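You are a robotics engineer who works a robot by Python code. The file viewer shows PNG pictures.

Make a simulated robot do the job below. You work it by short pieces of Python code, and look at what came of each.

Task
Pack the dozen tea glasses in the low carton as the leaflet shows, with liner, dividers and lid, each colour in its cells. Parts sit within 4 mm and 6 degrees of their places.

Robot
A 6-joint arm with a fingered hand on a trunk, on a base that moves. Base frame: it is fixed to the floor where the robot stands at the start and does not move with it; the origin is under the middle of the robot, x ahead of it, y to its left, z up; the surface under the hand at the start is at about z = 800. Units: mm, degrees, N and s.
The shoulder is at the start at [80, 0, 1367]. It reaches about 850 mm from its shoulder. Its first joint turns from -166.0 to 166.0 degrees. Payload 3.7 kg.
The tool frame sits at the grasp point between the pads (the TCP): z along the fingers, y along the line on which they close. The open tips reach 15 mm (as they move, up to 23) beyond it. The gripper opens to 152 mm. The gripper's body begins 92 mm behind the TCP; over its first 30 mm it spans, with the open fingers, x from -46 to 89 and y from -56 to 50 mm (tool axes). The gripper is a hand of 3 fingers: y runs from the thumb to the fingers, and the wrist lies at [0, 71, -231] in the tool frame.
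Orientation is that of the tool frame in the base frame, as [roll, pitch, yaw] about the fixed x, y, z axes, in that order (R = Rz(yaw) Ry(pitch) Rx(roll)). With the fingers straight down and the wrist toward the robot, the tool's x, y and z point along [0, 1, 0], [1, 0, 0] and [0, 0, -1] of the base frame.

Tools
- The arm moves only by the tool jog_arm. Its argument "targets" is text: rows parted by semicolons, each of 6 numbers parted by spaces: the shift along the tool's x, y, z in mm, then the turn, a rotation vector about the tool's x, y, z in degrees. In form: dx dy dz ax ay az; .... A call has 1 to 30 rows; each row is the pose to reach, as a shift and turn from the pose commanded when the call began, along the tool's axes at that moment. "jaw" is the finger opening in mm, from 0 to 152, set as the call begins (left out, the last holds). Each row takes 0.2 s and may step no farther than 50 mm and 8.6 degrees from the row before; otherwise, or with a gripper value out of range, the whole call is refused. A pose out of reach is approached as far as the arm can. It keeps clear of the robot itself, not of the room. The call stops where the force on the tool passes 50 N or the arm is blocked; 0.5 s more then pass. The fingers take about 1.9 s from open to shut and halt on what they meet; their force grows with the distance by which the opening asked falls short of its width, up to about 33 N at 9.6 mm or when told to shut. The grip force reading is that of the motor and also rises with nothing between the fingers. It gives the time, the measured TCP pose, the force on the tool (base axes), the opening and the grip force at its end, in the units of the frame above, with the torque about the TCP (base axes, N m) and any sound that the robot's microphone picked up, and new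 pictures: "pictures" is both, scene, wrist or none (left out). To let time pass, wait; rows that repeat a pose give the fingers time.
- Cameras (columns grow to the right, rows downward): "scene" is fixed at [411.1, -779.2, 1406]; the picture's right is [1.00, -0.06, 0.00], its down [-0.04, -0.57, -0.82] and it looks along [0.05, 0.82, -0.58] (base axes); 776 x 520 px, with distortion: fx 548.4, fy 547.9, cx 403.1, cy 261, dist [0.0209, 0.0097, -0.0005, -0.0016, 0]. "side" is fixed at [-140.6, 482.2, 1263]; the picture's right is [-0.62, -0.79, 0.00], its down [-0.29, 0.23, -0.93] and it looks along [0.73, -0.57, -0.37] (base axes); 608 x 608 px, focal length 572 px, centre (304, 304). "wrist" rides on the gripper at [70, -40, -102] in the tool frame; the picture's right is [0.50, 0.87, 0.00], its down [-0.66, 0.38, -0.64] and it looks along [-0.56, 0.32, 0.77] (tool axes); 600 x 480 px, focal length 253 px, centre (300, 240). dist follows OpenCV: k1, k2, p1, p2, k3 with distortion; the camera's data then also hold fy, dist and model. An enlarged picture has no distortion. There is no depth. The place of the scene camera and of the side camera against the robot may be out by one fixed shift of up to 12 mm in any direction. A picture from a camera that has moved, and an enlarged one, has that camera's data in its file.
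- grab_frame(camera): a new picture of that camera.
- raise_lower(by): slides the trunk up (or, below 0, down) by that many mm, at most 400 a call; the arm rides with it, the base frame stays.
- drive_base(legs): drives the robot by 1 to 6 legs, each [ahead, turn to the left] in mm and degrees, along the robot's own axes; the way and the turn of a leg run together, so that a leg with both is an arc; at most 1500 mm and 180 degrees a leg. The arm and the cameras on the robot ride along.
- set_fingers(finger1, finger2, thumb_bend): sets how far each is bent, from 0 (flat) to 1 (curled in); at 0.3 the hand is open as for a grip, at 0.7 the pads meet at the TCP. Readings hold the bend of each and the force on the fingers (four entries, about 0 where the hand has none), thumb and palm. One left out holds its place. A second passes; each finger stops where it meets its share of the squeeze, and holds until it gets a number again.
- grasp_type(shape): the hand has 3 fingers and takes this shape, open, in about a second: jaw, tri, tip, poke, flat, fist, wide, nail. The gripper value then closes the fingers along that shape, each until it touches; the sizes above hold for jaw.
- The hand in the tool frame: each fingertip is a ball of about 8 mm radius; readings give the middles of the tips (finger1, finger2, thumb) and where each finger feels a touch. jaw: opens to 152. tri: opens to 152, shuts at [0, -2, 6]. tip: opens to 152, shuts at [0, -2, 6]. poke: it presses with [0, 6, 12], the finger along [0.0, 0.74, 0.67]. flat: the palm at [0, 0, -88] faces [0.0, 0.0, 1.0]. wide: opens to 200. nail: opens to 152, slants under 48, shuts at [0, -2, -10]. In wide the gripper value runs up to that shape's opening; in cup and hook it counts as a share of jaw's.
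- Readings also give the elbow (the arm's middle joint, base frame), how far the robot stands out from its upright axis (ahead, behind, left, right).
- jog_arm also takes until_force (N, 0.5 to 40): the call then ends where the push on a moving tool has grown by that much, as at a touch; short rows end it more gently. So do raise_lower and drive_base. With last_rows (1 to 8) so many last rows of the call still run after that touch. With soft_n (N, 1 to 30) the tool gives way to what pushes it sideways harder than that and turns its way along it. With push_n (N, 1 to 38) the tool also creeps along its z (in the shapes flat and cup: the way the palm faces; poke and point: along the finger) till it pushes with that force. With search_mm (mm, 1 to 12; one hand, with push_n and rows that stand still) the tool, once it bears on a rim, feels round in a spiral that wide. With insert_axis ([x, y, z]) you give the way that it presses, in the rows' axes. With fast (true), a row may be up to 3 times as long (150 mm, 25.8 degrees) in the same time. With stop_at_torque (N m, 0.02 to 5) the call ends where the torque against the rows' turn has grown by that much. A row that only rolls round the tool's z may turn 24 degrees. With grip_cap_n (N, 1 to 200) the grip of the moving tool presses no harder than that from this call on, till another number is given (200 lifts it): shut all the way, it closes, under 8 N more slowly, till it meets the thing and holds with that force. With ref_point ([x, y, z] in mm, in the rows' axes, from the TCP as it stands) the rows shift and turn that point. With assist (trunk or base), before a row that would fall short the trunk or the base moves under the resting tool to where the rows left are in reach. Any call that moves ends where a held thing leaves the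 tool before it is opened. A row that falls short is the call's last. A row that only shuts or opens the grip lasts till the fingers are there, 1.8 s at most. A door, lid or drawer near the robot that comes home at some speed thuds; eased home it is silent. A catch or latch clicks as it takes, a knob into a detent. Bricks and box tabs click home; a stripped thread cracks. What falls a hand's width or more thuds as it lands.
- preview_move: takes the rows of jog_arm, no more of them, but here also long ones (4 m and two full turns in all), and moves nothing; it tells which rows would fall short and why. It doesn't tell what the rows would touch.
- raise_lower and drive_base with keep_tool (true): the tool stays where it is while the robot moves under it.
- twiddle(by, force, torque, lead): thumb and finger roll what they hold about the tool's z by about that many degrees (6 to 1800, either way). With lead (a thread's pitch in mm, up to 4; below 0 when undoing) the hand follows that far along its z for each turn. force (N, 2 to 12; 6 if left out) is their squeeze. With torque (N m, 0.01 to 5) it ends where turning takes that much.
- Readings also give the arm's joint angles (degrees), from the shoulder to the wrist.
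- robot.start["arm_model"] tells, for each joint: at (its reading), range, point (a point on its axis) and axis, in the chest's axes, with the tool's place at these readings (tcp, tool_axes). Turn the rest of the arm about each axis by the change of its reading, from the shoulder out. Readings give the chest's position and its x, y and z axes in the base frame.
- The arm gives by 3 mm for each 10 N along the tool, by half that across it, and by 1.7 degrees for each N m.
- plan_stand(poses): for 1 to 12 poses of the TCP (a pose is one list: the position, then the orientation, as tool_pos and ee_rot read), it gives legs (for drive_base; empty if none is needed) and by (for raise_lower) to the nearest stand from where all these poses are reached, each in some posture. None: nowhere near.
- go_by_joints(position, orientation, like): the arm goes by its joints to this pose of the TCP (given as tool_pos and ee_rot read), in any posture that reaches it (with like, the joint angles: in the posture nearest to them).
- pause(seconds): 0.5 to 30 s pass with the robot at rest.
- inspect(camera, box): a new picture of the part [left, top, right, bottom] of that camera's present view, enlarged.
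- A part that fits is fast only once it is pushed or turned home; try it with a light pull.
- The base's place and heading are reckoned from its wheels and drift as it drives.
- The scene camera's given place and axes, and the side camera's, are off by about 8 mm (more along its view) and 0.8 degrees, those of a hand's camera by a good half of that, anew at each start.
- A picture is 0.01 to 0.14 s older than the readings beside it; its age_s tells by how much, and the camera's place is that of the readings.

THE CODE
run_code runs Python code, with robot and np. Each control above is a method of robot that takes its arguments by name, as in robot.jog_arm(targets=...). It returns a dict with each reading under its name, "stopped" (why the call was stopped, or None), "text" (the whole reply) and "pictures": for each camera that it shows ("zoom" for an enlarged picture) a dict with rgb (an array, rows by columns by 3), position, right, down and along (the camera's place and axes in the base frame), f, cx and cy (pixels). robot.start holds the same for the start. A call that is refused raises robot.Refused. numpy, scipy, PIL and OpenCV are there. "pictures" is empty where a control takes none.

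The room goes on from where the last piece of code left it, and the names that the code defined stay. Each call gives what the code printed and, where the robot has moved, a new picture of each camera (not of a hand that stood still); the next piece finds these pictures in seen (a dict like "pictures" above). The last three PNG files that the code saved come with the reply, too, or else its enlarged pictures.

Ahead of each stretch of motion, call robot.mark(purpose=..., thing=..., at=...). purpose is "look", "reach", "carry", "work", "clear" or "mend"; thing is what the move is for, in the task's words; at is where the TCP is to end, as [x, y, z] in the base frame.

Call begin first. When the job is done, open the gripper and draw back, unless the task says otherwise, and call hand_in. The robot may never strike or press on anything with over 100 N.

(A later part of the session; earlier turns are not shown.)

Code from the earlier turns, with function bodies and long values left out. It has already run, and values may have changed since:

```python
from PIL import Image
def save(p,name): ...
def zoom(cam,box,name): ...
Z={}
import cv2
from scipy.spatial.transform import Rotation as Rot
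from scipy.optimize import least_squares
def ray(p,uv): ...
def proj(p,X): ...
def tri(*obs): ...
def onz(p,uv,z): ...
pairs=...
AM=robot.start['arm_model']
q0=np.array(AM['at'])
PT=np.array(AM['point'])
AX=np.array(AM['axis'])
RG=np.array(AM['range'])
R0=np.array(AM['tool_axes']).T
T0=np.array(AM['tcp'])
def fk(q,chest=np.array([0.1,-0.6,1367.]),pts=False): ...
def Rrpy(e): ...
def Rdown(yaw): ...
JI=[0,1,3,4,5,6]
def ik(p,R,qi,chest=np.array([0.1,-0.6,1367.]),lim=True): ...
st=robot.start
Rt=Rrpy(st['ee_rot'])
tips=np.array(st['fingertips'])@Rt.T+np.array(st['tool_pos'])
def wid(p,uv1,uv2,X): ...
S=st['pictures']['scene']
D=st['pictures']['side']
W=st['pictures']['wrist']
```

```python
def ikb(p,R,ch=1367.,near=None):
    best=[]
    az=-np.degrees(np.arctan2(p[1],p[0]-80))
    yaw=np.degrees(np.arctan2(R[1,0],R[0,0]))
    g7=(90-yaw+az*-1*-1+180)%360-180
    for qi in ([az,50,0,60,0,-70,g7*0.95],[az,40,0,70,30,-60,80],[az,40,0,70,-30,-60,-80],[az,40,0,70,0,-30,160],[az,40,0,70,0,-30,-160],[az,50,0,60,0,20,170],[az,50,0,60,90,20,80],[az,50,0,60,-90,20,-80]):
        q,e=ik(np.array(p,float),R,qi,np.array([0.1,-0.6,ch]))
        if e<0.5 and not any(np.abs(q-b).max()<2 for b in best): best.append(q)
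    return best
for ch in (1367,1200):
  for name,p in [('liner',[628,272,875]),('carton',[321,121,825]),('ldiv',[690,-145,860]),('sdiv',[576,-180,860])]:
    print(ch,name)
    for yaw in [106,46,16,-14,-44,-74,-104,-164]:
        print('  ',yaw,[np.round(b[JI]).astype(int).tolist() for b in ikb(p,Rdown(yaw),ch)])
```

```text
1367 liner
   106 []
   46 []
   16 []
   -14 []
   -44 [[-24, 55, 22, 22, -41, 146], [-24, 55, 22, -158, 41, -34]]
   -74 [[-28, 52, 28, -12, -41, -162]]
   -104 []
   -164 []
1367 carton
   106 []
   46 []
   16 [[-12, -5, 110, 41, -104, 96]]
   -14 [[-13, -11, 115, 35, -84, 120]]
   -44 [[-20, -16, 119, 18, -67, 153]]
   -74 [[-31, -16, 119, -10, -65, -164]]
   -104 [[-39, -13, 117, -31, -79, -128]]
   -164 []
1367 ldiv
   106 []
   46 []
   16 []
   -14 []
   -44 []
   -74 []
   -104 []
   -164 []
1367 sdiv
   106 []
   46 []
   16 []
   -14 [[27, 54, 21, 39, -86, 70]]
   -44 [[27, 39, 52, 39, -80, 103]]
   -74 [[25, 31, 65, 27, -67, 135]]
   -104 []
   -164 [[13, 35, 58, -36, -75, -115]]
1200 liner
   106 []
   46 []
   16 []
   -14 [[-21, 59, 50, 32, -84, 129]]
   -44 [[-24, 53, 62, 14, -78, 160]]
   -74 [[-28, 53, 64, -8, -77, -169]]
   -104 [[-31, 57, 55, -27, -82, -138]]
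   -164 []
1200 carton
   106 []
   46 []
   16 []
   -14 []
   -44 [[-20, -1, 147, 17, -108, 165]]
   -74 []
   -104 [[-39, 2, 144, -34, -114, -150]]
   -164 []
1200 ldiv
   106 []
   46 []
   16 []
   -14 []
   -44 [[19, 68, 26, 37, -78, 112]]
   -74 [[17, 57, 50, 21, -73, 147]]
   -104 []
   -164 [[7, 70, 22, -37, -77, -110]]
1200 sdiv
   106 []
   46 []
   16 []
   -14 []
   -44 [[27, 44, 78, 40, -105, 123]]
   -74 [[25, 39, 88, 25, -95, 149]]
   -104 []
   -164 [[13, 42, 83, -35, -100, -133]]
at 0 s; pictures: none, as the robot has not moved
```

```python
import time
DIM={'scene':(776,520),'side':(608,608),'wrist':(600,480)}
LAST={'st':robot.start}
def hires(cam,box=None,s=6):
    Wd,Hd=DIM[cam]
    if box is None: box=[0,0,Wd,Hd]
    box=[max(0,int(box[0])),max(0,int(box[1])),min(Wd,int(box[2])),min(Hd,int(box[3]))]
    tw,th=int(Wd/s),int(Hd/s)
    nx=max(1,int(np.ceil((box[2]-box[0]-6)/(tw-6))));ny=max(1,int(np.ceil((box[3]-box[1]-6)/(th-6))))
    xs=np.linspace(box[0],max(box[0],box[2]-tw),nx);ys=np.linspace(box[1],max(box[1],box[3]-th),ny)
    tiles=[]
    for y in ys:
        for x in xs:
            x=int(min(x,Wd-tw));y=int(min(y,Hd-th))
            tiles.append(robot.inspect(camera=cam,box=[x,y,x+tw,y+th])['pictures']['zoom'])
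    f=tiles[0]['f']
    lo=np.min([[-t['cx']/t['f']*f,-t['cy']/t['f']*f] for t in tiles],0);hi=np.max([[(t['rgb'].shape[1]-t['cx'])/t['f']*f,(t['rgb'].shape[0]-t['cy'])/t['f']*f] for t in tiles],0)
    cx,cy=-lo;sz=(int(hi[0]-lo[0]),int(hi[1]-lo[1]))
    acc=np.zeros((sz[1],sz[0],3),np.float32);ww=np.zeros((sz[1],sz[0]),np.float32)
    for t in tiles:
        k=f/t['f'];h,w=t['rgb'].shape[:2]
        ox,oy=cx-k*t['cx']+0.5*k-0.5,cy-k*t['cy']+0.5*k-0.5
        x0,y0=max(0,int(ox)),max(0,int(oy));x1,y1=min(sz[0],int(ox+k*w)+1),min(sz[1],int(oy+k*h)+1)
        M=np.array([[k,0,ox-x0],[0,k,oy-y0]])
        m=np.minimum.outer(np.minimum(np.arange(h),np.arange(h)[::-1]),np.minimum(np.arange(w),np.arange(w)[::-1])).clip(0,20).astype(np.float32)
        mm=cv2.warpAffine(m,M,(x1-x0,y1-y0))
        acc[y0:y1,x0:x1]+=cv2.warpAffine(t['rgb'].astype(np.float32),M,(x1-x0,y1-y0),flags=cv2.INTER_CUBIC,borderMode=cv2.BORDER_REPLICATE)*mm[...,None];ww[y0:y1,x0:x1]+=mm
    p={k:tiles[0][k] for k in ('position','right','down','along')}
    p.update(f=f,cx=cx-0.5,cy=cy-0.5,rgb=(acc/np.maximum(ww,1e-6)[...,None]).clip(0,255).astype(np.uint8),cam=cam,st=LAST['st'])
    return p
t=time.time()
HS0=hires('scene',[220,0,776,520]);print(time.time()-t,HS0['rgb'].shape)
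HD0=hires('side',[0,130,560,608]);print(time.time()-t,HD0['rgb'].shape)
HW0=hires('wrist',[0,0,600,480],s=5);print(time.time()-t,HW0['rgb'].shape)
def crops(items,name,n=None,size=64,mag=5,gain=1.6):
    # items: (pic, centre uv, label, [overlay polylines])
    ims=[]
    for it in items:
        p,c,lab=it[:3];x0,y0=int(round(c[0]))-size//2,int(round(c[1]))-size//2
        M=np.array([[mag,0,-x0*mag],[0,mag,-y0*mag]],float)
        im=cv2.warpAffine(p['rgb'],M,(int(size*mag),int(size*mag)),flags=cv2.INTER_CUBIC)
        g=gain if gain else 235/max(np.percentile(im,99),1)
        im=(im.astype(np.float32)*g).clip(0,255).astype(np.uint8)
        if len(it)>3:
            for pl in it[3]:
                q=((np.atleast_2d(pl)-[x0,y0])*mag*16).astype(np.int32)
                if len(q)==1: cv2.circle(im,tuple(int(a) for a in q[0]),40,(255,0,0),1,cv2.LINE_AA,4)
                else: cv2.polylines(im,[q],False,(255,0,0),1,cv2.LINE_AA,4)
        cv2.putText(im,f'{lab} {x0},{y0}',(3,13),0,0.45,(255,255,0),1)
        im[-1]=0;im[:,-1]=0;ims.append(im)
    n=n or int(np.ceil(np.sqrt(len(ims))))
    while len(ims)%n: ims.append(np.zeros_like(ims[0]))
    Image.fromarray(np.vstack([np.hstack(ims[i:i+n]) for i in range(0,len(ims),n)])).save(name)
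def conv(p,uv,q):
    o,d=ray(p,uv);return proj(q,o+1000*d)
ks=['carA','carB','carC','carD','lin1','lin2']
crops([(HS0,conv(Z[pairs[k][0][0]],pairs[k][0][1],HS0),k) for k in ks],'a.png',n=3,size=100,mag=4,gain=None)
crops([(HD0,conv(Z[pairs[k][1][0]],pairs[k][1][1],HD0),k) for k in ks],'b.png',n=3,size=100,mag=4,gain=None)
Image.fromarray(HW0['rgb']).resize((1200,960)).save('c.png')
```

```text
37.39358425140381 (3137, 3346, 3)
64.29183030128479 (2877, 3371, 3)
95.41501760482788 (2400, 3000, 3)
at 0 s; pictures: a.png, b.png, c.png
```

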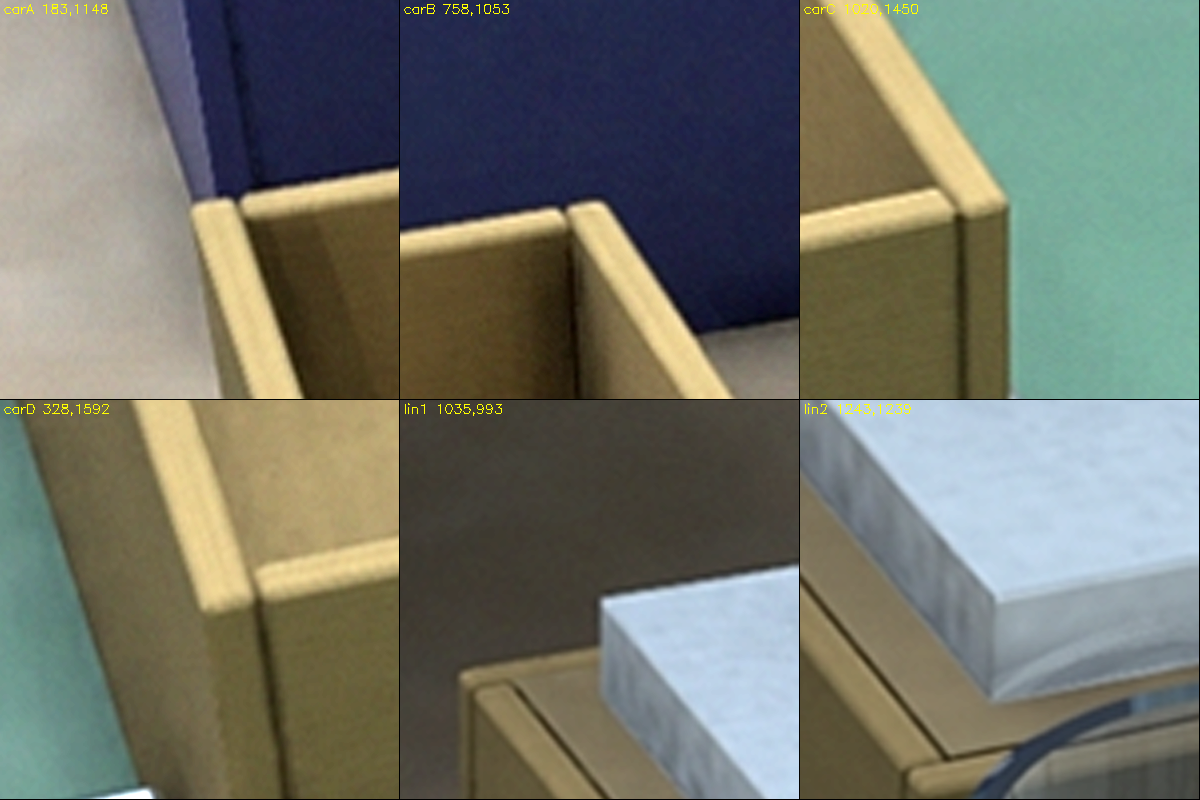

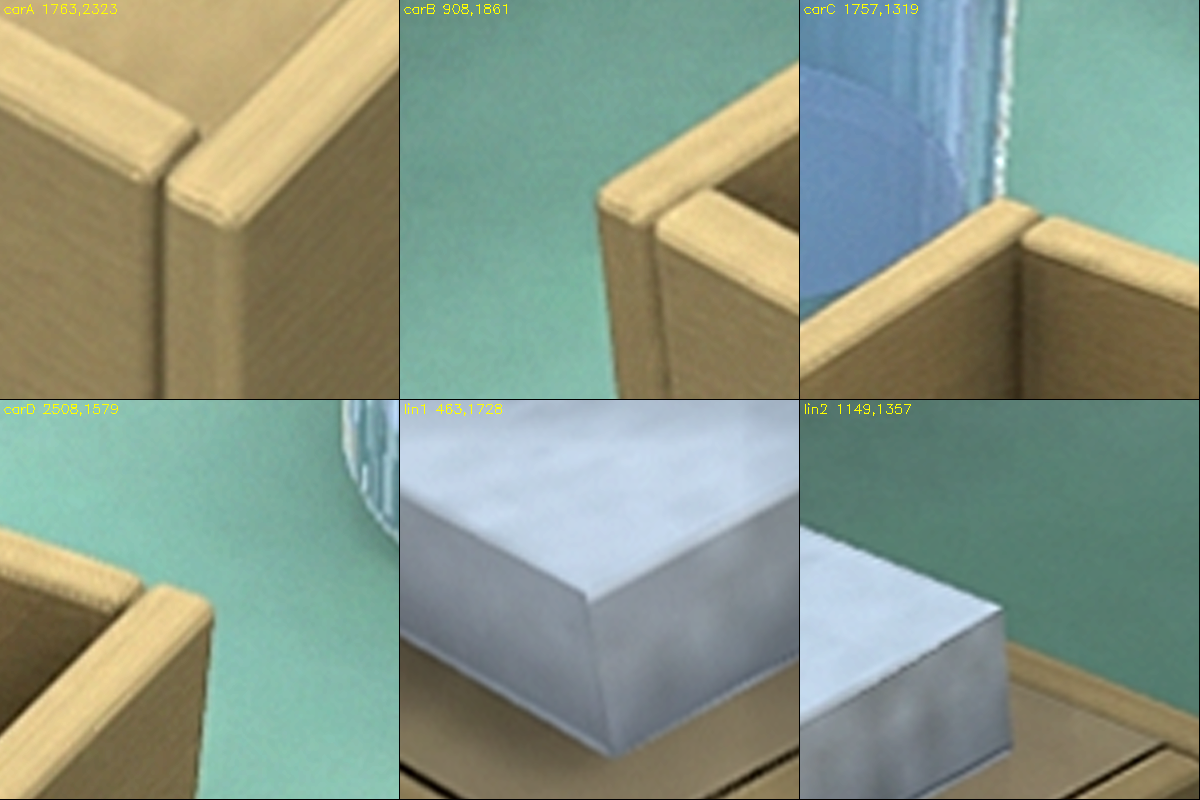

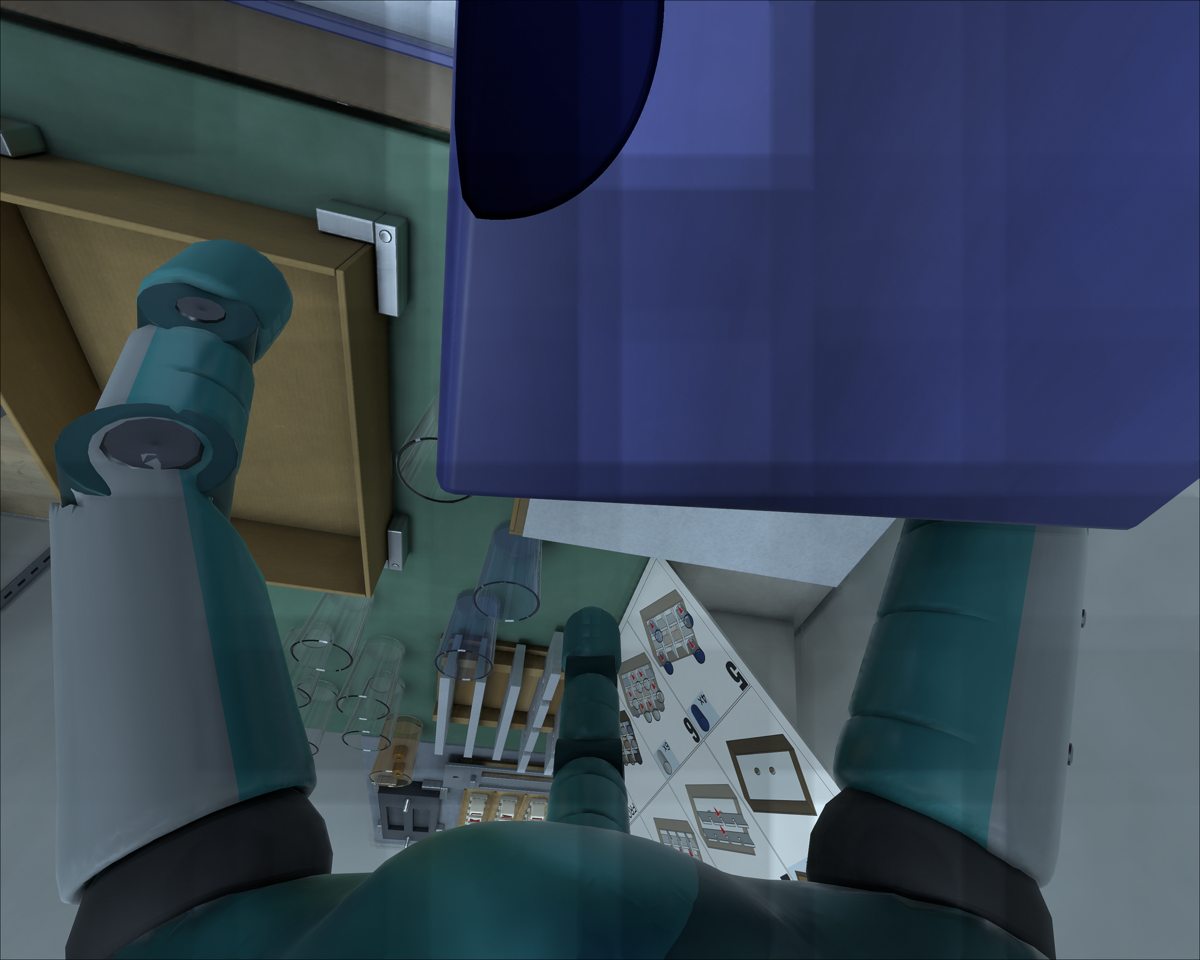

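```python
def cz(k,uv,H): return conv(Z[k],uv,H)
itemsS=[('thDIP',cz('sthumb',(349,214),HS0)),('thPIP',cz('shand',(300,308),HS0)),('f2DIP',cz('sf2',(343,276),HS0)),('f2PIP',cz('sf2',(298,34),HS0)),
('scrA',cz('scar',(137,158),HS0)),('scrD',cz('scar',(224,435),HS0)),('scrC',cz('scar',(641,345),HS0)),('lin3',cz('slid',(561,73),HS0)),
('lfTL',conv(S,(584,100),HS0)),('lfBL',conv(S,(498,237),HS0)),('lfTR',conv(S,(773,197),HS0)),('lfBR',conv(S,(641,384),HS0))]
itemsD=[('thDIP',cz('dhand2',(222,392),HD0)),('thPIP',cz('dhand2',(158,181),HD0)),('f2DIP',cz('dhand2',(473,101),HD0)),('f2PIP',cz('dhand',(259,311),HD0)),
('scrA',cz('dcar',(321,529),HD0)),('scrD',cz('dcar',(561,265),HD0)),('scrB',cz('dcar',(35,360),HD0)),('lin4',cz('dlid',(225,100),HD0)),
('lfTL',conv(D,(93,195),HD0)),('lfBL',conv(D,(173,356),HD0)),('lfTR',conv(D,(258,164),HD0)),('flrC',cz('dcar',(315,201),HD0))]
itemsW=[(k,np.array(v)*2.5) for k,v in [('thDIP',(200,309)),('carB',(345,268)),('carC',(371,597)),('lin2',(523,533)),('lin4',(836,587)),('lfBL',(656,558)),('scrB',(385,236)),('scrC',(396,565)),('s1b',(438,755)),('s2b',(468,758)),('s3b',(497,760)),('l1b',(520,770))]]
def crops2(H,items,name,size=75,mag=4,n=4):
    crops([(H,c,k) for k,c in items],name,n=n,size=size,mag=mag,gain=None)
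    org={k:(np.array([int(round(c[0]))-size//2,int(round(c[1]))-size//2]),i) for i,(k,c) in enumerate(items)}
    def get(k,u,v):
        o,i=org[k];return o+(np.array([u,v],float)-np.array([i%n,i//n])*int(size*mag))/mag
    return get
gS=crops2(HS0,itemsS,'a.png');gD=crops2(HD0,itemsD,'b.png');gW=crops2(HW0,itemsW,'c.png')
```

```text
at 0 s; pictures: a.png, b.png, c.png
```

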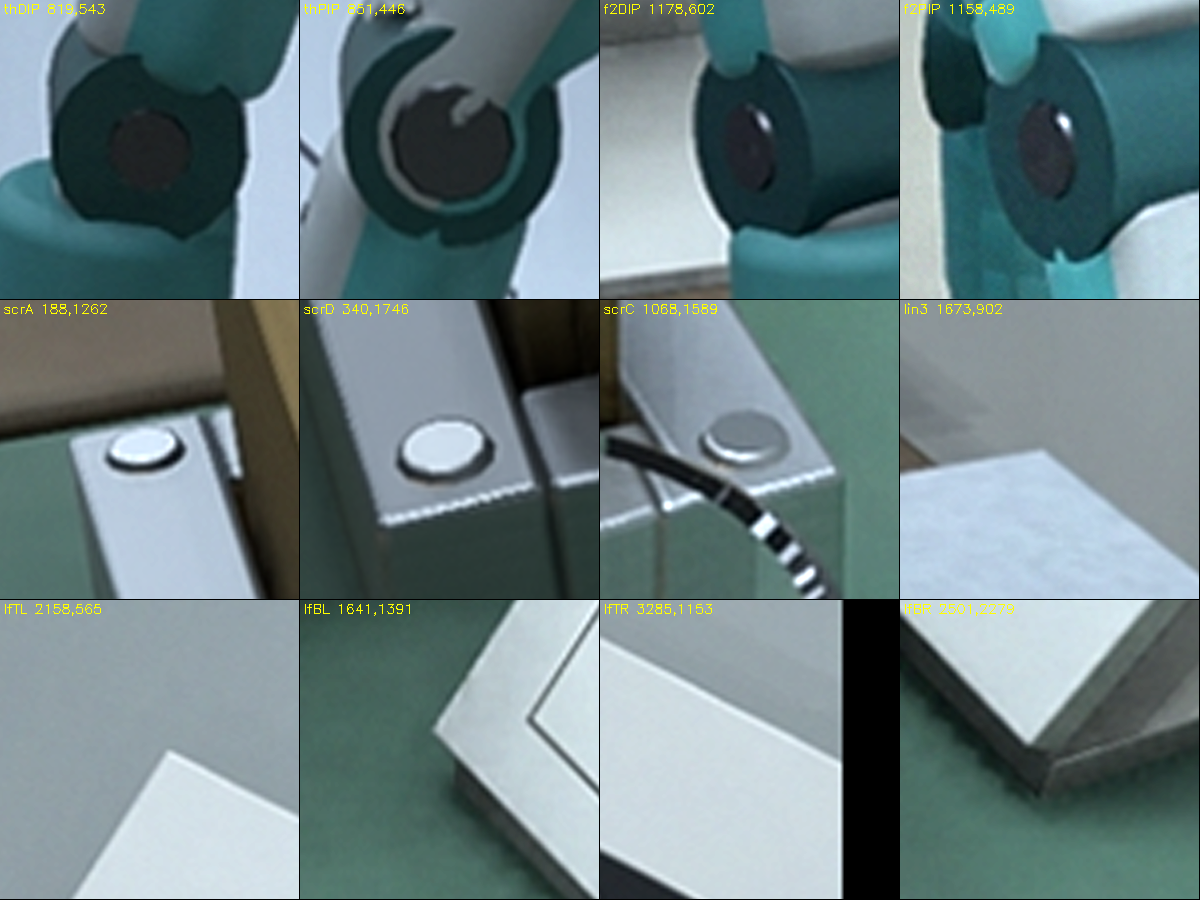

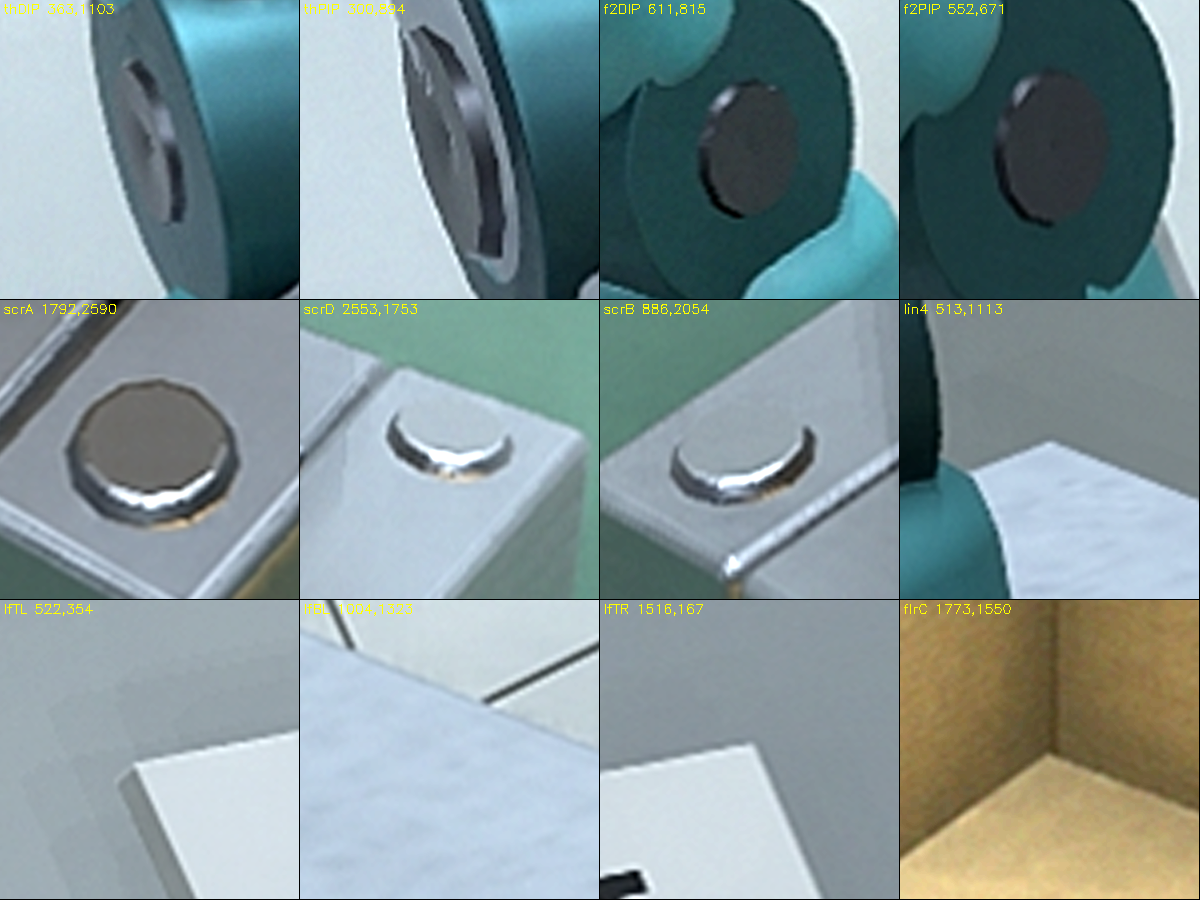

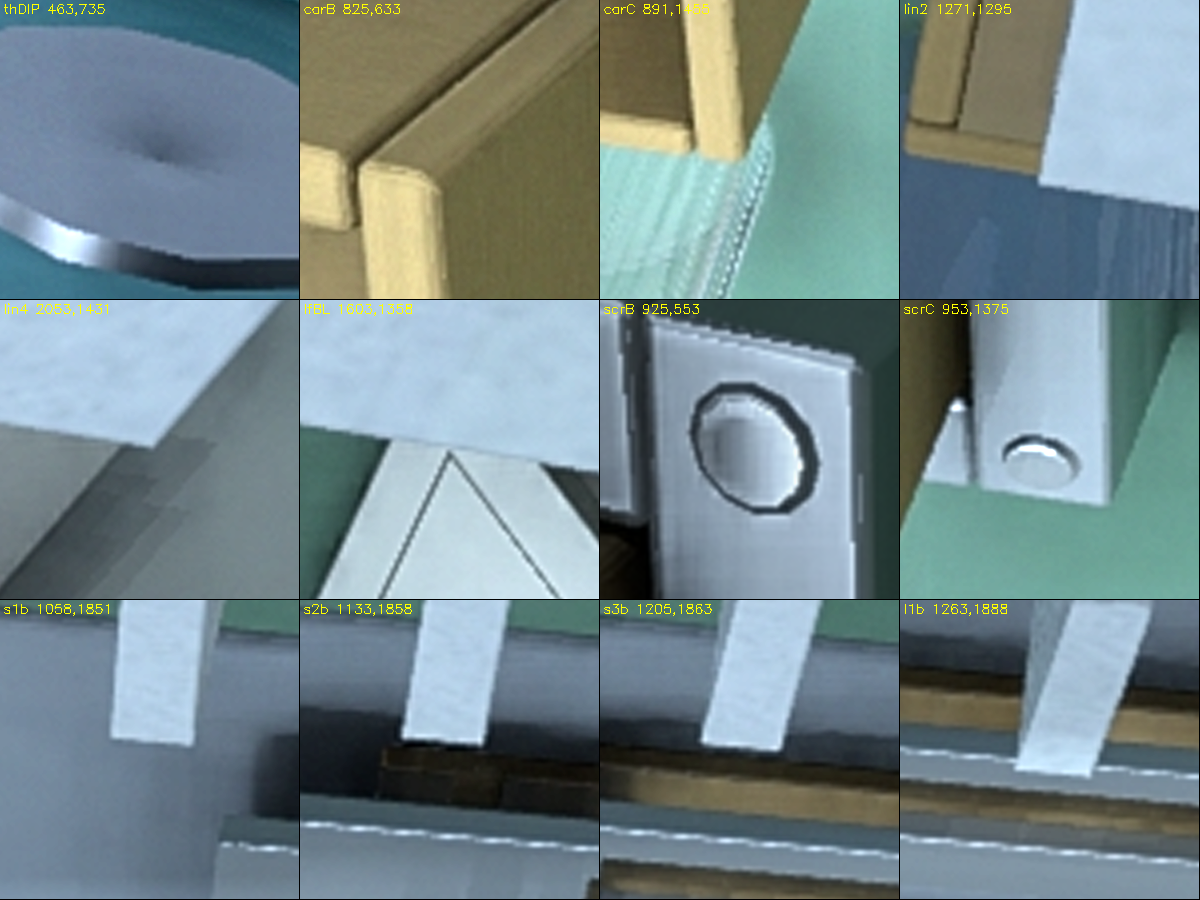

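```python
OBS=[]  # (pic, name, uv, sigma px)
def add(H,g,lst,s=1.0):
    for k,kk,u,v in lst: OBS.append((H,kk,g(k,u,v),s))
add(HS0,gS,[('thDIP','thDIP-',149,150),('f2DIP','f2DIPa',748,149),('scrA','scrA',144,442),('scrD','scrD',444,445),('scrC','scrC',747,432),('lin3','lin3',1045,450),('lfTL','lfTL',168,750),('lfBL','lfBLi',530,719)])
add(HD0,gD,[('thDIP','thDIP+',147,145),('f2DIP','f2DIPa',753,149),('scrA','scrA',152,438),('scrD','scrD',449,425),('scrB','scrB',742,441),('lin4','lin4',1053,441),('lfTL','lfTL',134,765),('flrC','flrC',1053,753)])
add(HW0,gW,[('carB','carB',442,181),('carC','carC',744,163),('lin2','lin2',1039,184),('lin4','lin4',155,446),('lfBL','lfBLi',450,452),('scrB','scrB',750,452),('scrC','scrC',1040,464),
 ('s1b','s1bn',111,739),('s1b','s1bf',193,745),('s2b','s2bn',402,739),('s2b','s2bf',485,745),('s3b','s3bn',701,744),('s3b','s3bf',781,751),('l1b','l1bn',1015,769),('l1b','l1bf',1090,776)])
add(HW0,gW,[('thDIP','thDIP+',160,153)],3)
ks=['carA','carB','carC','carD','lin1','lin2']
gS2=crops2(HS0,[(k,cz(pairs[k][0][0],pairs[k][0][1],HS0)) for k in ks],'x.png',size=100,n=3)
gD2=crops2(HD0,[(k,cz(pairs[k][1][0],pairs[k][1][1],HD0)) for k in ks],'x.png',size=100,n=3)
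add(HS0,gS2,[('carA','carA',190,203),('carB','carB',604,198),('carC','carC',1010,207),('carD','carD',205,615),('lin1','lin1',600,598),('lin2','lin2',995,601),('lin2','lin2b',993,702),('lin1','lid1',458,675),('lin2','lid2',906,793)])
add(HD0,gD2,[('carA','carA',228,226),('carB','carB',594,197),('carC','carC',1002,195),('carD','carD',217,607),('lin1','lin1',588,597),('lin2','lin2',1003,607),('lin1','lin1b',612,758),('lin2','lin2b',1013,748)])
OBS.pop([i for i,o in enumerate(OBS) if o[1]=='lid2'][0])
iS=[(k,cz('sdiv',v,HS0)) for k,v in [('s1a',(103,124)),('s1b',(318,405)),('s2a',(173,108)),('s2b',(398,381)),('s3a',(240,92)),('s3b',(476,358)),('l1a',(271,39)),('l1b',(604,393)),('l2a',(334,25)),('l2b',(679,370)),('s1bb',(295,485)),('l1bb',(578,474))]]
iD=[(k,cz('ddiv',v,HD0)) for k,v in [('s1a',(321,363)),('s1b',(521,248)),('s2b',(465,234)),('s3a',(203,327)),('s3b',(411,221)),('l1a',(104,333)),('l1b',(391,191)),('l2a',(51,316)),('l2b',(341,179)),('s1ab',(322,452)),('l1ab',(106,418)),('l2ab',(55,402))]]
gS3=crops2(HS0,iS,'a.png');gD3=crops2(HD0,iD,'b.png')
```

```text
at 0 s; pictures: x.png, a.png, b.png
```

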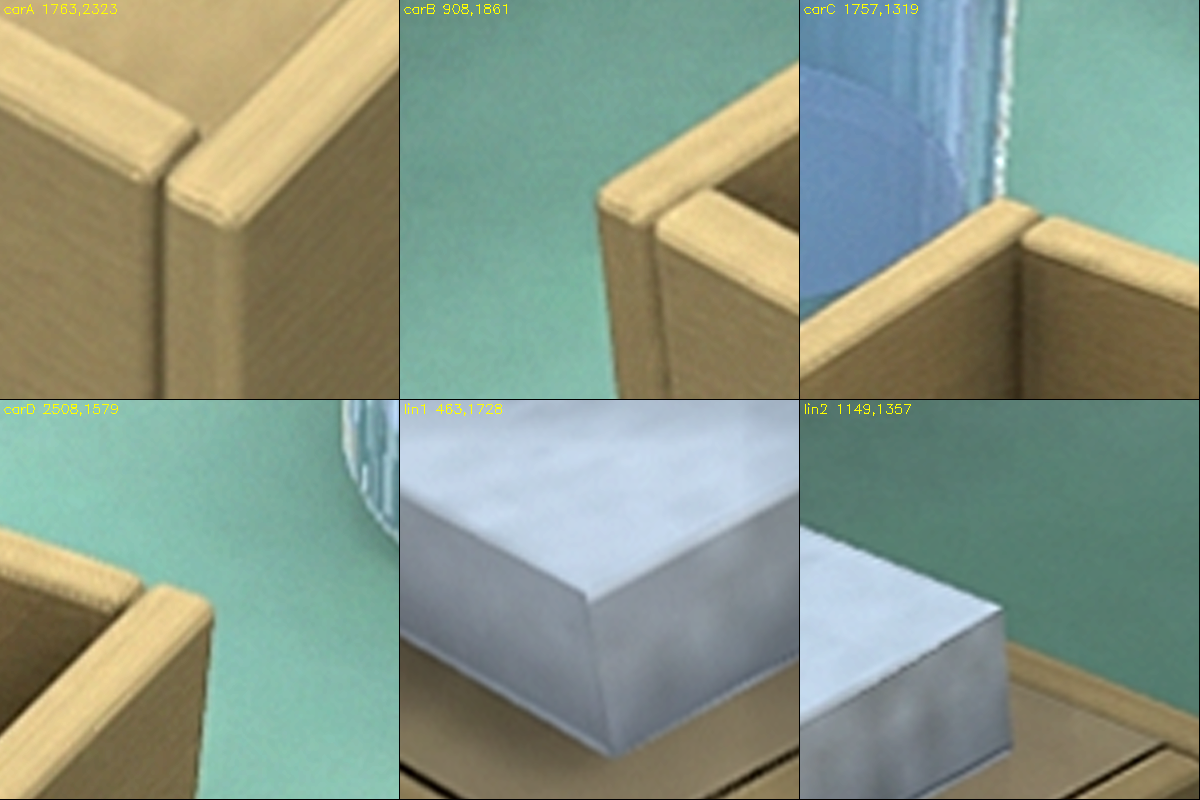

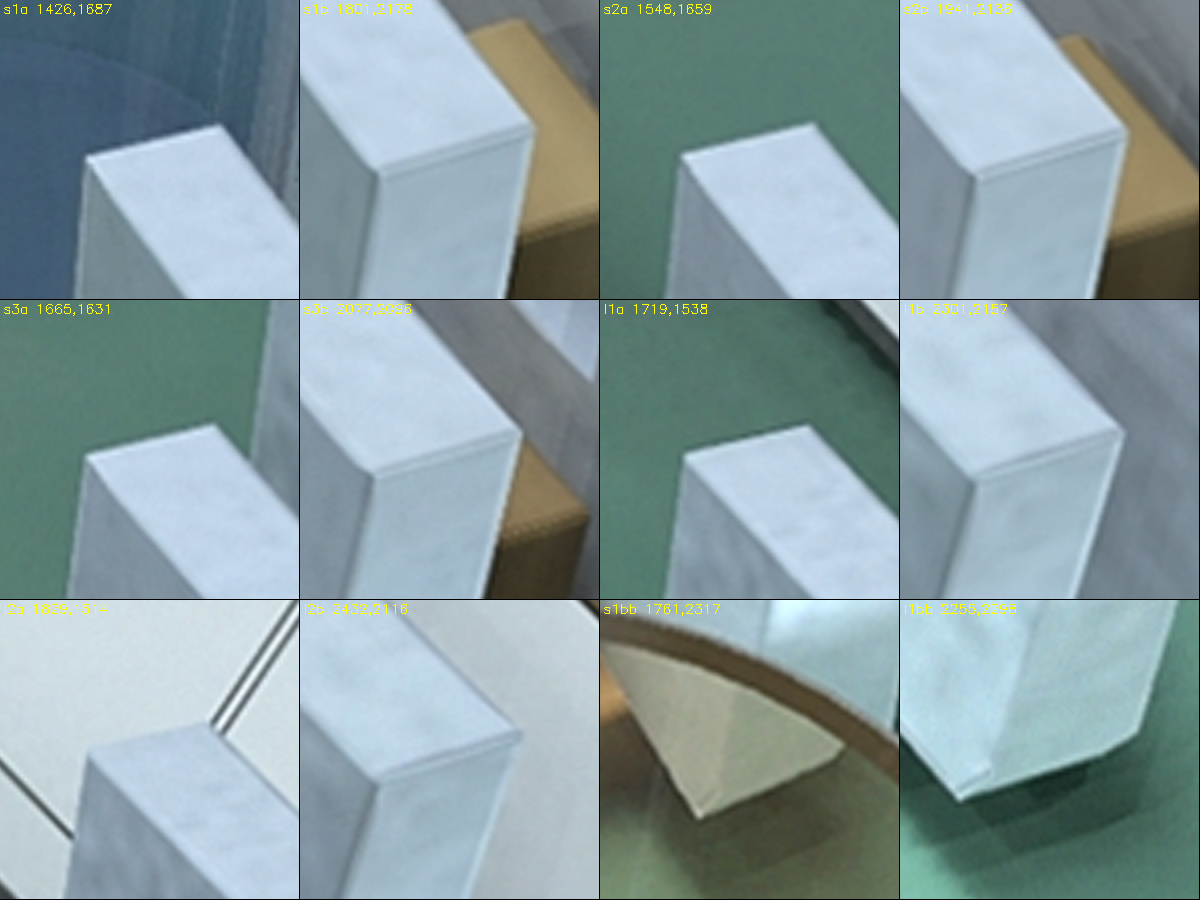

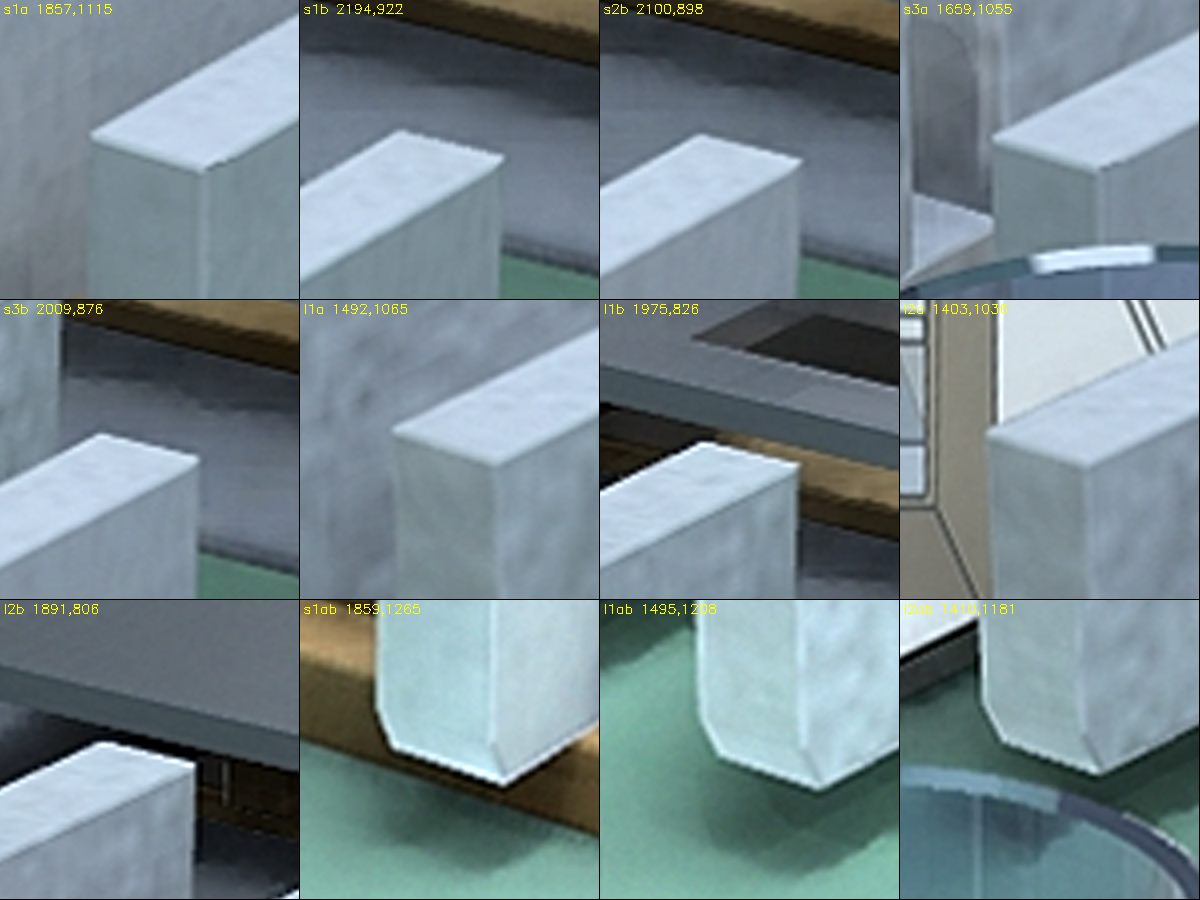

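```python
add(HS0,gS3,[('s1a','s1an',85,157),('s1a','s1af',221,124),('s1b','s1bn',378,174),('s1b','s1bf',535,128),('s2a','s2an',680,156),('s2a','s2af',815,122),('s2b','s2bn',974,177),('s2b','s2bf',1129,130),
('s3a','s3an',85,456),('s3a','s3af',216,423),('s3b','s3bn',372,476),('s3b','s3bf',523,430),('l1a','l1an',683,455),('l1a','l1af',810,424),('l1b','l1bn',974,480),('l1b','l1bf',1125,431),('l2a','l2an',88,751),('l2a','l2af',209,721),('l2b','l2bn',376,784),('l2b','l2bf',523,734)])
add(HD0,gD3,[('s1a','s1af',90,134),('s1a','s1an',202,171),('s1b','s1bf',401,129),('s1b','s1bn',504,157),('s2b','s2bf',701,133),('s2b','s2bn',803,160),('s3a','s3af',992,139),('s3a','s3an',1098,171),('s3b','s3bf',101,432),('s3b','s3bn',200,458),
('l1a','l1af',392,431),('l1a','l1an',496,465),('l1b','l1bf',705,440),('l1b','l1bn',801,465),('l2a','l2af',987,433),('l2a','l2an',1086,467),('l2b','l2bf',104,740),('l2b','l2bn',196,764)])
for k,n,uv,H in [('sthumb','thT',(326,325),HS0),('sf2','f2T',(404,407),HS0),('dhand2','thT',(302,494),HD0),('dhand2','f2T',(463,178),HD0)]:
    OBS.append((H,n,cz(k,uv,H),3.0))
for k,n,uv,H in [('shole','h1',(210,288.5),HS0),('shole','h2',(547.5,227.5),HS0),('dlid','h1',(257,237.3),HD0),('dlid','h2',(179.5,201),HD0)]:
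    OBS.append((H,n,cz(k,uv,H),1.5))
PR={}  # name:(value,sigma)
for c,sp,sr in (('scene',10,0.8),('side',10,0.8),('wrist',3.5,0.45)):
    for i in range(3): PR[f'{c}t{i}']=(0,sp);PR[f'{c}r{i}']=(0,sr)
big=100
PR.update(cx=(321,big),cy=(121,big),cp=(16.2,10),cw=(200,big),cl=(271,big),cz=(871,big),cf=(803,big),sx=(106,big),sy=(141,big),sz=(825,big),
 nx=(628,big),ny=(272,big),np=(16.5,10),nw=(192,big),nl=(262,big),nz=(869,big),nt=(10,5),hp=(67,10),dt=(12,5),sl=(192,big),ll=(262,big),sdz=(870,big),ldz=(870,big),
 rd=(0,1.0),zd=(-22,10),wd=(10,4),zT=(-1.5,2))
for k,v in dict(s1=(582,-179),s2=(616,-169),s3=(650,-159),l1=(684,-149),l2=(717,-139)).items():
    PR[k+'x']=(v[0],big);PR[k+'y']=(v[1],big);PR[k+'p']=(16.2,5)
FREE={'lfTL':(800,178,1076),'lfBLi':(670,110,815)}
for k,v in FREE.items():
    for i in range(3): PR[f'{k}_{i}']=(v[i],300)
def T2(x,y,p,a,b,z):
    c,s=np.cos(np.radians(p)),np.sin(np.radians(p));return np.array([x+c*a-s*b,y+s*a+c*b,z])
SG={'A':(-1,1),'B':(1,1),'C':(1,-1),'D':(-1,-1)}
def model(n,P,pic):
    if n in FREE: return np.array([P[f'{n}_{i}'] for i in range(3)])
    if n[:3]=='car': a,b=SG[n[3]];return T2(P['cx'],P['cy'],P['cp'],a*P['cw']/2,b*P['cl']/2,P['cz'])
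    if n[:3]=='cin': a,b=SG[n[3]];return T2(P['cx'],P['cy'],P['cp'],a*(P['cw']/2-3),b*(P['cl']/2-3),P['cz'])
    if n[:3]=='flr': a,b=SG[n[3]];return T2(P['cx'],P['cy'],P['cp'],a*(P['cw']/2-3),b*(P['cl']/2-3),P['cf'])
    if n[:3]=='scr': a,b=SG[n[3]];return T2(P['cx'],P['cy'],P['cp'],a*P['sx'],b*P['sy'],P['sz'])
    if n[:3]=='lin':
        a,b={'1':(-1,1),'2':(-1,-1),'3':(1,1),'4':(1,-1)}[n[3]];return T2(P['nx'],P['ny'],P['np'],a*P['nl']/2,b*P['nw']/2,P['nz']-(P['nt'] if len(n)>4 else 0))
    if n in('h1','h2'): return T2(P['nx'],P['ny'],P['np'],(-1 if n=='h1' else 1)*P['hp']/2,0,P['nz'])
    if n[0] in 'sl' and n[1] in '123':
        k=n[:2];return T2(P[k+'x'],P[k+'y'],P[k+'p'],(-1 if n[3]=='n' else 1)*P['dt']/2,(1 if n[2]=='a' else -1)*P[n[0]+'l']/2,P[n[0]+'dz'])
    if n[:2] in('th','f1','f2'):
        s=pic['st'];i={'f1':0,'f2':1,'th':2}[n[:2]];u=np.array([[.866,.5,0],[-.866,.5,0],[0,-1,0]][i]);lat=np.array([-u[1],u[0],0])
        t=np.array(s['fingertips'][i])
        if n[2]=='T': t=t+[0,0,P['zT']]
        else: t=t+u*P['rd']+[0,0,P['zd']]+lat*P['wd']*(-1 if n[-1]=='-' else 1)
        return Rrpy(s['ee_rot'])@t+np.array(s['tool_pos'])
    return None
def fix(p,P=None):
    P=P or PAR;c=p['cam'];M=np.array([p['right'],p['down'],p['along']],float).T
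    t=np.array([P[f'{c}t{i}'] for i in range(3)]);r=np.array([P[f'{c}r{i}'] for i in range(3)])
    M2=M@Rot.from_rotvec(np.radians(r)).as_matrix()
    q=dict(p);q.update(position=np.array(p['position'])+M@t,right=M2[:,0],down=M2[:,1],along=M2[:,2]);return q
PAR={k:v[0] for k,v in PR.items()}
def solve(verbose=True):
    global PAR,SD
    ks=list(PR);mu=np.array([PR[k][0] for k in ks],float);sg=np.array([PR[k][1] for k in ks],float)
    obs=[o for o in OBS if model(o[1],{**{k:v[0] for k,v in PR.items()},**PAR},o[0]) is not None]
    def res(x):
        P=dict(zip(ks,x));cams={};r=[]
        for p,n,uv,s in obs:
            if id(p) not in cams: cams[id(p)]=fix(p,P)
            r.append((proj(cams[id(p)],model(n,P,p))-uv)/s)
        return np.r_[np.ravel(r),(x-mu)/sg]
    s=least_squares(res,np.array([PAR.get(k,PR[k][0]) for k in ks],float),loss='soft_l1',f_scale=2,x_scale='jac')
    PAR=dict(zip(ks,s.x));SD=dict(zip(ks,np.sqrt(np.diag(np.linalg.inv(s.jac.T@s.jac)))))
    r=s.fun[:2*len(obs)].reshape(-1,2)
    print('rms',np.sqrt((r**2).mean()).round(2),[(o[0]['cam'],o[1],e.round(1).tolist()) for o,e in zip(obs,r) if np.linalg.norm(e)>2])
    if verbose: print(' '.join(f'{k}={PAR[k]:.2f}({SD[k]:.1f})' for k in ks))
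solve()
```

```text
rms 0.44 []
scenet0=-4.07(3.8) scener0=0.17(0.0) scenet1=5.85(2.5) scener1=0.86(0.2) scenet2=9.56(6.2) scener2=0.50(0.1) sidet0=-3.48(2.5) sider0=-0.67(0.0) sidet1=-0.18(1.7) sider1=-0.06(0.2) sidet2=10.02(3.5) sider2=-0.20(0.1) wristt0=4.05(0.6) wristr0=-0.10(0.1) wristt1=0.30(1.1) wristr1=-0.07(0.1) wristt2=-0.61(1.5) wristr2=0.42(0.2) cx=330.38(1.1) cy=122.71(1.3) cp=15.98(0.2) cw=200.60(1.1) cl=268.38(1.5) cz=862.62(2.0) cf=802.72(2.2) sx=107.44(0.6) sy=141.27(0.8) sz=822.37(2.1) nx=641.71(0.9) ny=273.12(0.6) np=16.03(0.2) nw=191.18(1.1) nl=258.88(1.4) nz=858.15(2.0) nt=9.65(0.2) hp=67.51(0.7) dt=10.08(0.1) sl=191.46(1.1) ll=259.05(1.4) sdz=857.06(2.0) ldz=856.99(2.0) rd=-2.97(0.5) zd=-21.44(1.7) wd=8.45(0.3) zT=-1.84(1.7) s1x=586.86(1.8) s1y=-176.04(2.8) s1p=15.98(0.2) s2x=621.33(1.8) s2y=-166.17(2.8) s2p=15.97(0.2) s3x=655.76(1.9) s3y=-156.27(2.7) s3p=15.99(0.2) l1x=690.15(1.9) l1y=-146.49(2.7) l1p=15.97(0.2) l2x=724.66(2.0) l2y=-136.68(2.7) l2p=15.97(0.2) lfTL_0=815.61(1.9) lfTL_1=179.20(1.4) lfTL_2=1063.57(1.7) lfBLi_0=678.02(1.3) lfBLi_1=130.16(1.3) lfBLi_2=810.71(2.1)
at 0 s; pictures: none, as the robot has not moved
```

```python
from scipy.ndimage import map_coordinates, gaussian_filter1d
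PR['rd']=(-3,3);solve()
def gray(p):
    if 'g' not in p: p['g']=cv2.GaussianBlur(p['rgb'].astype(np.float32).mean(2),(0,0),0.8)
    return p['g']
def samp(p,uv): return map_coordinates(gray(p),[uv[...,1],uv[...,0]],order=1,mode='constant',cval=0)
def rimpts(p,c,z,r,w=4):
    gray(p);q=fix(p);a=np.radians(np.arange(0,360,5));rr=np.arange(r-w,r+w,0.1)
    X=np.stack([c[0]+np.outer(np.cos(a),rr),c[1]+np.outer(np.sin(a),rr),np.full((len(a),len(rr)),z)],-1)
    uv=proj(q,X);I=samp(p,uv);R=gaussian_filter1d(I,6,axis=1,order=2,mode='nearest')
    j=R[:,5:-5].argmax(1)+5;ok=(I.min(1)>0)&(R[np.arange(len(a)),j]>0.03)
    return uv[np.arange(len(a)),j][ok]
def backz(q,uv,z):
    d=((uv[:,0]-q['cx'])/q['f'])[:,None]*q['right']+((uv[:,1]-q['cy'])/q['f'])[:,None]*q['down']+q['along']
    return q['position']+d*((z-q['position'][2])/d[:,2])[:,None]
def fitrim(pics,c,z,r,freez=True,ws=(5,3,2)):
    x=np.array([c[0],c[1],z,r],float)
    for w in ws:
        U=[(fix(p),rimpts(p,x[:2],x[2],x[3],w)) for p in pics]
        def f(y): return np.concatenate([np.linalg.norm(backz(q,u,y[2])[:,:2]-y[:2],axis=1)-y[3] for q,u in U]+[[(y[2]-z)*(0.05 if freez else 100),(y[3]-r)*.3]])
        s=least_squares(f,x,loss='cauchy',f_scale=0.3);x=s.x
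    return x,np.median(np.abs(s.fun)),[len(u) for q,u in U]
S['cam']='scene';D['cam']='side'
gp={'c1':(394,199),'b1':(447,224),'b2':(458,258),'c2':(391,278),'b3':(311,312),'c3':(380,318),'c4':(431,309),'c5':(454,346),'b4':(343,365),'c6':(408,380),'a1':(509,400),'a2':(361,440)}
zz=tri((fix(dict(Z['sgl'],cam='scene')),(141,206)),(fix(dict(Z['dgl'],cam='side')),(367,364)));print(zz)
zr=zz[0][2]
G={}
for k,uv in gp.items():
    c=onz(fix(S),uv,zr);x,e,n=fitrim([HS0,HD0],c,zr,26);G[k]=x;print(k,x,round(e,2),n)
def circ(c,z,r,n=40):
    a=np.linspace(0,2*np.pi,n);return np.stack([c[0]+r*np.cos(a),c[1]+r*np.sin(a),np.full(n,z)],1)
for H,nm in((HS0,'a.png'),(HD0,'b.png')):
    q=fix(H);crops([(H,proj(q,[x[0],x[1],x[2]-35]),k,[proj(q,circ(x,x[2],x[3])),proj(q,circ(x,800,22))]) for k,x in G.items()],nm,n=4,size=380,mag=0.8,gain=1.8)
```

```text
rms 0.43 []
scenet0=-4.11(3.7) scener0=0.17(0.0) scenet1=4.53(2.5) scener1=0.87(0.2) scenet2=13.91(6.3) scener2=0.50(0.1) sidet0=-4.62(2.4) sider0=-0.67(0.0) sidet1=-0.20(1.7) sider1=-0.06(0.2) sidet2=12.41(3.6) sider2=-0.20(0.1) wristt0=4.10(0.6) wristr0=-0.10(0.1) wristt1=0.35(1.1) wristr1=-0.08(0.1) wristt2=-0.15(1.5) wristr2=0.42(0.2) cx=331.01(1.1) cy=123.56(1.3) cp=15.98(0.2) cw=199.83(1.1) cl=267.34(1.5) cz=863.27(2.0) cf=803.61(2.2) sx=107.03(0.6) sy=140.73(0.8) sz=823.17(2.1) nx=641.15(0.9) ny=273.36(0.6) np=16.03(0.2) nw=190.44(1.1) nl=257.87(1.5) nz=858.82(2.0) nt=9.61(0.2) hp=67.25(0.7) dt=10.04(0.1) sl=190.72(1.1) ll=258.05(1.4) sdz=857.73(2.0) ldz=857.66(2.0) rd=-3.34(0.5) zd=-21.44(1.7) wd=8.42(0.3) zT=-1.99(1.7) s1x=586.47(1.7) s1y=-174.06(2.9) s1p=15.98(0.2) s2x=620.81(1.8) s2y=-164.23(2.8) s2p=15.97(0.2) s3x=655.11(1.8) s3y=-154.37(2.8) s3p=15.98(0.2) l1x=689.37(1.9) l1y=-144.64(2.7) l1p=15.97(0.2) l2x=723.75(2.0) l2y=-134.86(2.7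) l2p=15.96(0.2) lfTL_0=814.38(1.9) lfTL_1=179.79(1.4) lfTL_2=1063.44(1.7) lfBLi_0=677.31(1.3) lfBLi_1=130.95(1.4) lfBLi_2=811.56(2.1)
(array([ 324.1, -146.4,  871.5]), [0.2, 0.2])
c1 [470.1 187.7 871.6  25.4] 0.22 [67, 70]
b1 [557.4  84.7 872.7  25.6] 0.53 [68, 67]
b2 [562.3 -24.8 871.7  25.7] 0.33 [68, 69]
c2 [445.8 -72.1 871.5  25.4] 0.26 [70, 66]
b3 [ 324.6 -146.4  871.6   25.4] 0.22 [72, 67]
c3 [ 425.2 -166.8  871.5   25.5] 0.22 [72, 62]
c4 [ 500.5 -154.5  871.5   25.4] 0.21 [70, 66]
c5 [ 522.4 -233.5  871.5   25.4] 0.21 [72, 63]
b4 [ 372.  -256.7  871.5   25.6] 0.3 [72, 58]
c6 [ 453.4 -290.3  871.6   25.4] 0.23 [72, 72]
a1 [ 574.8 -331.5  871.3   25.4] 0.31 [72, 65]
a2 [ 393.2 -376.6  871.3   25.6] 0.32 [72, 66]
at 0 s; pictures: a.png, b.png
```

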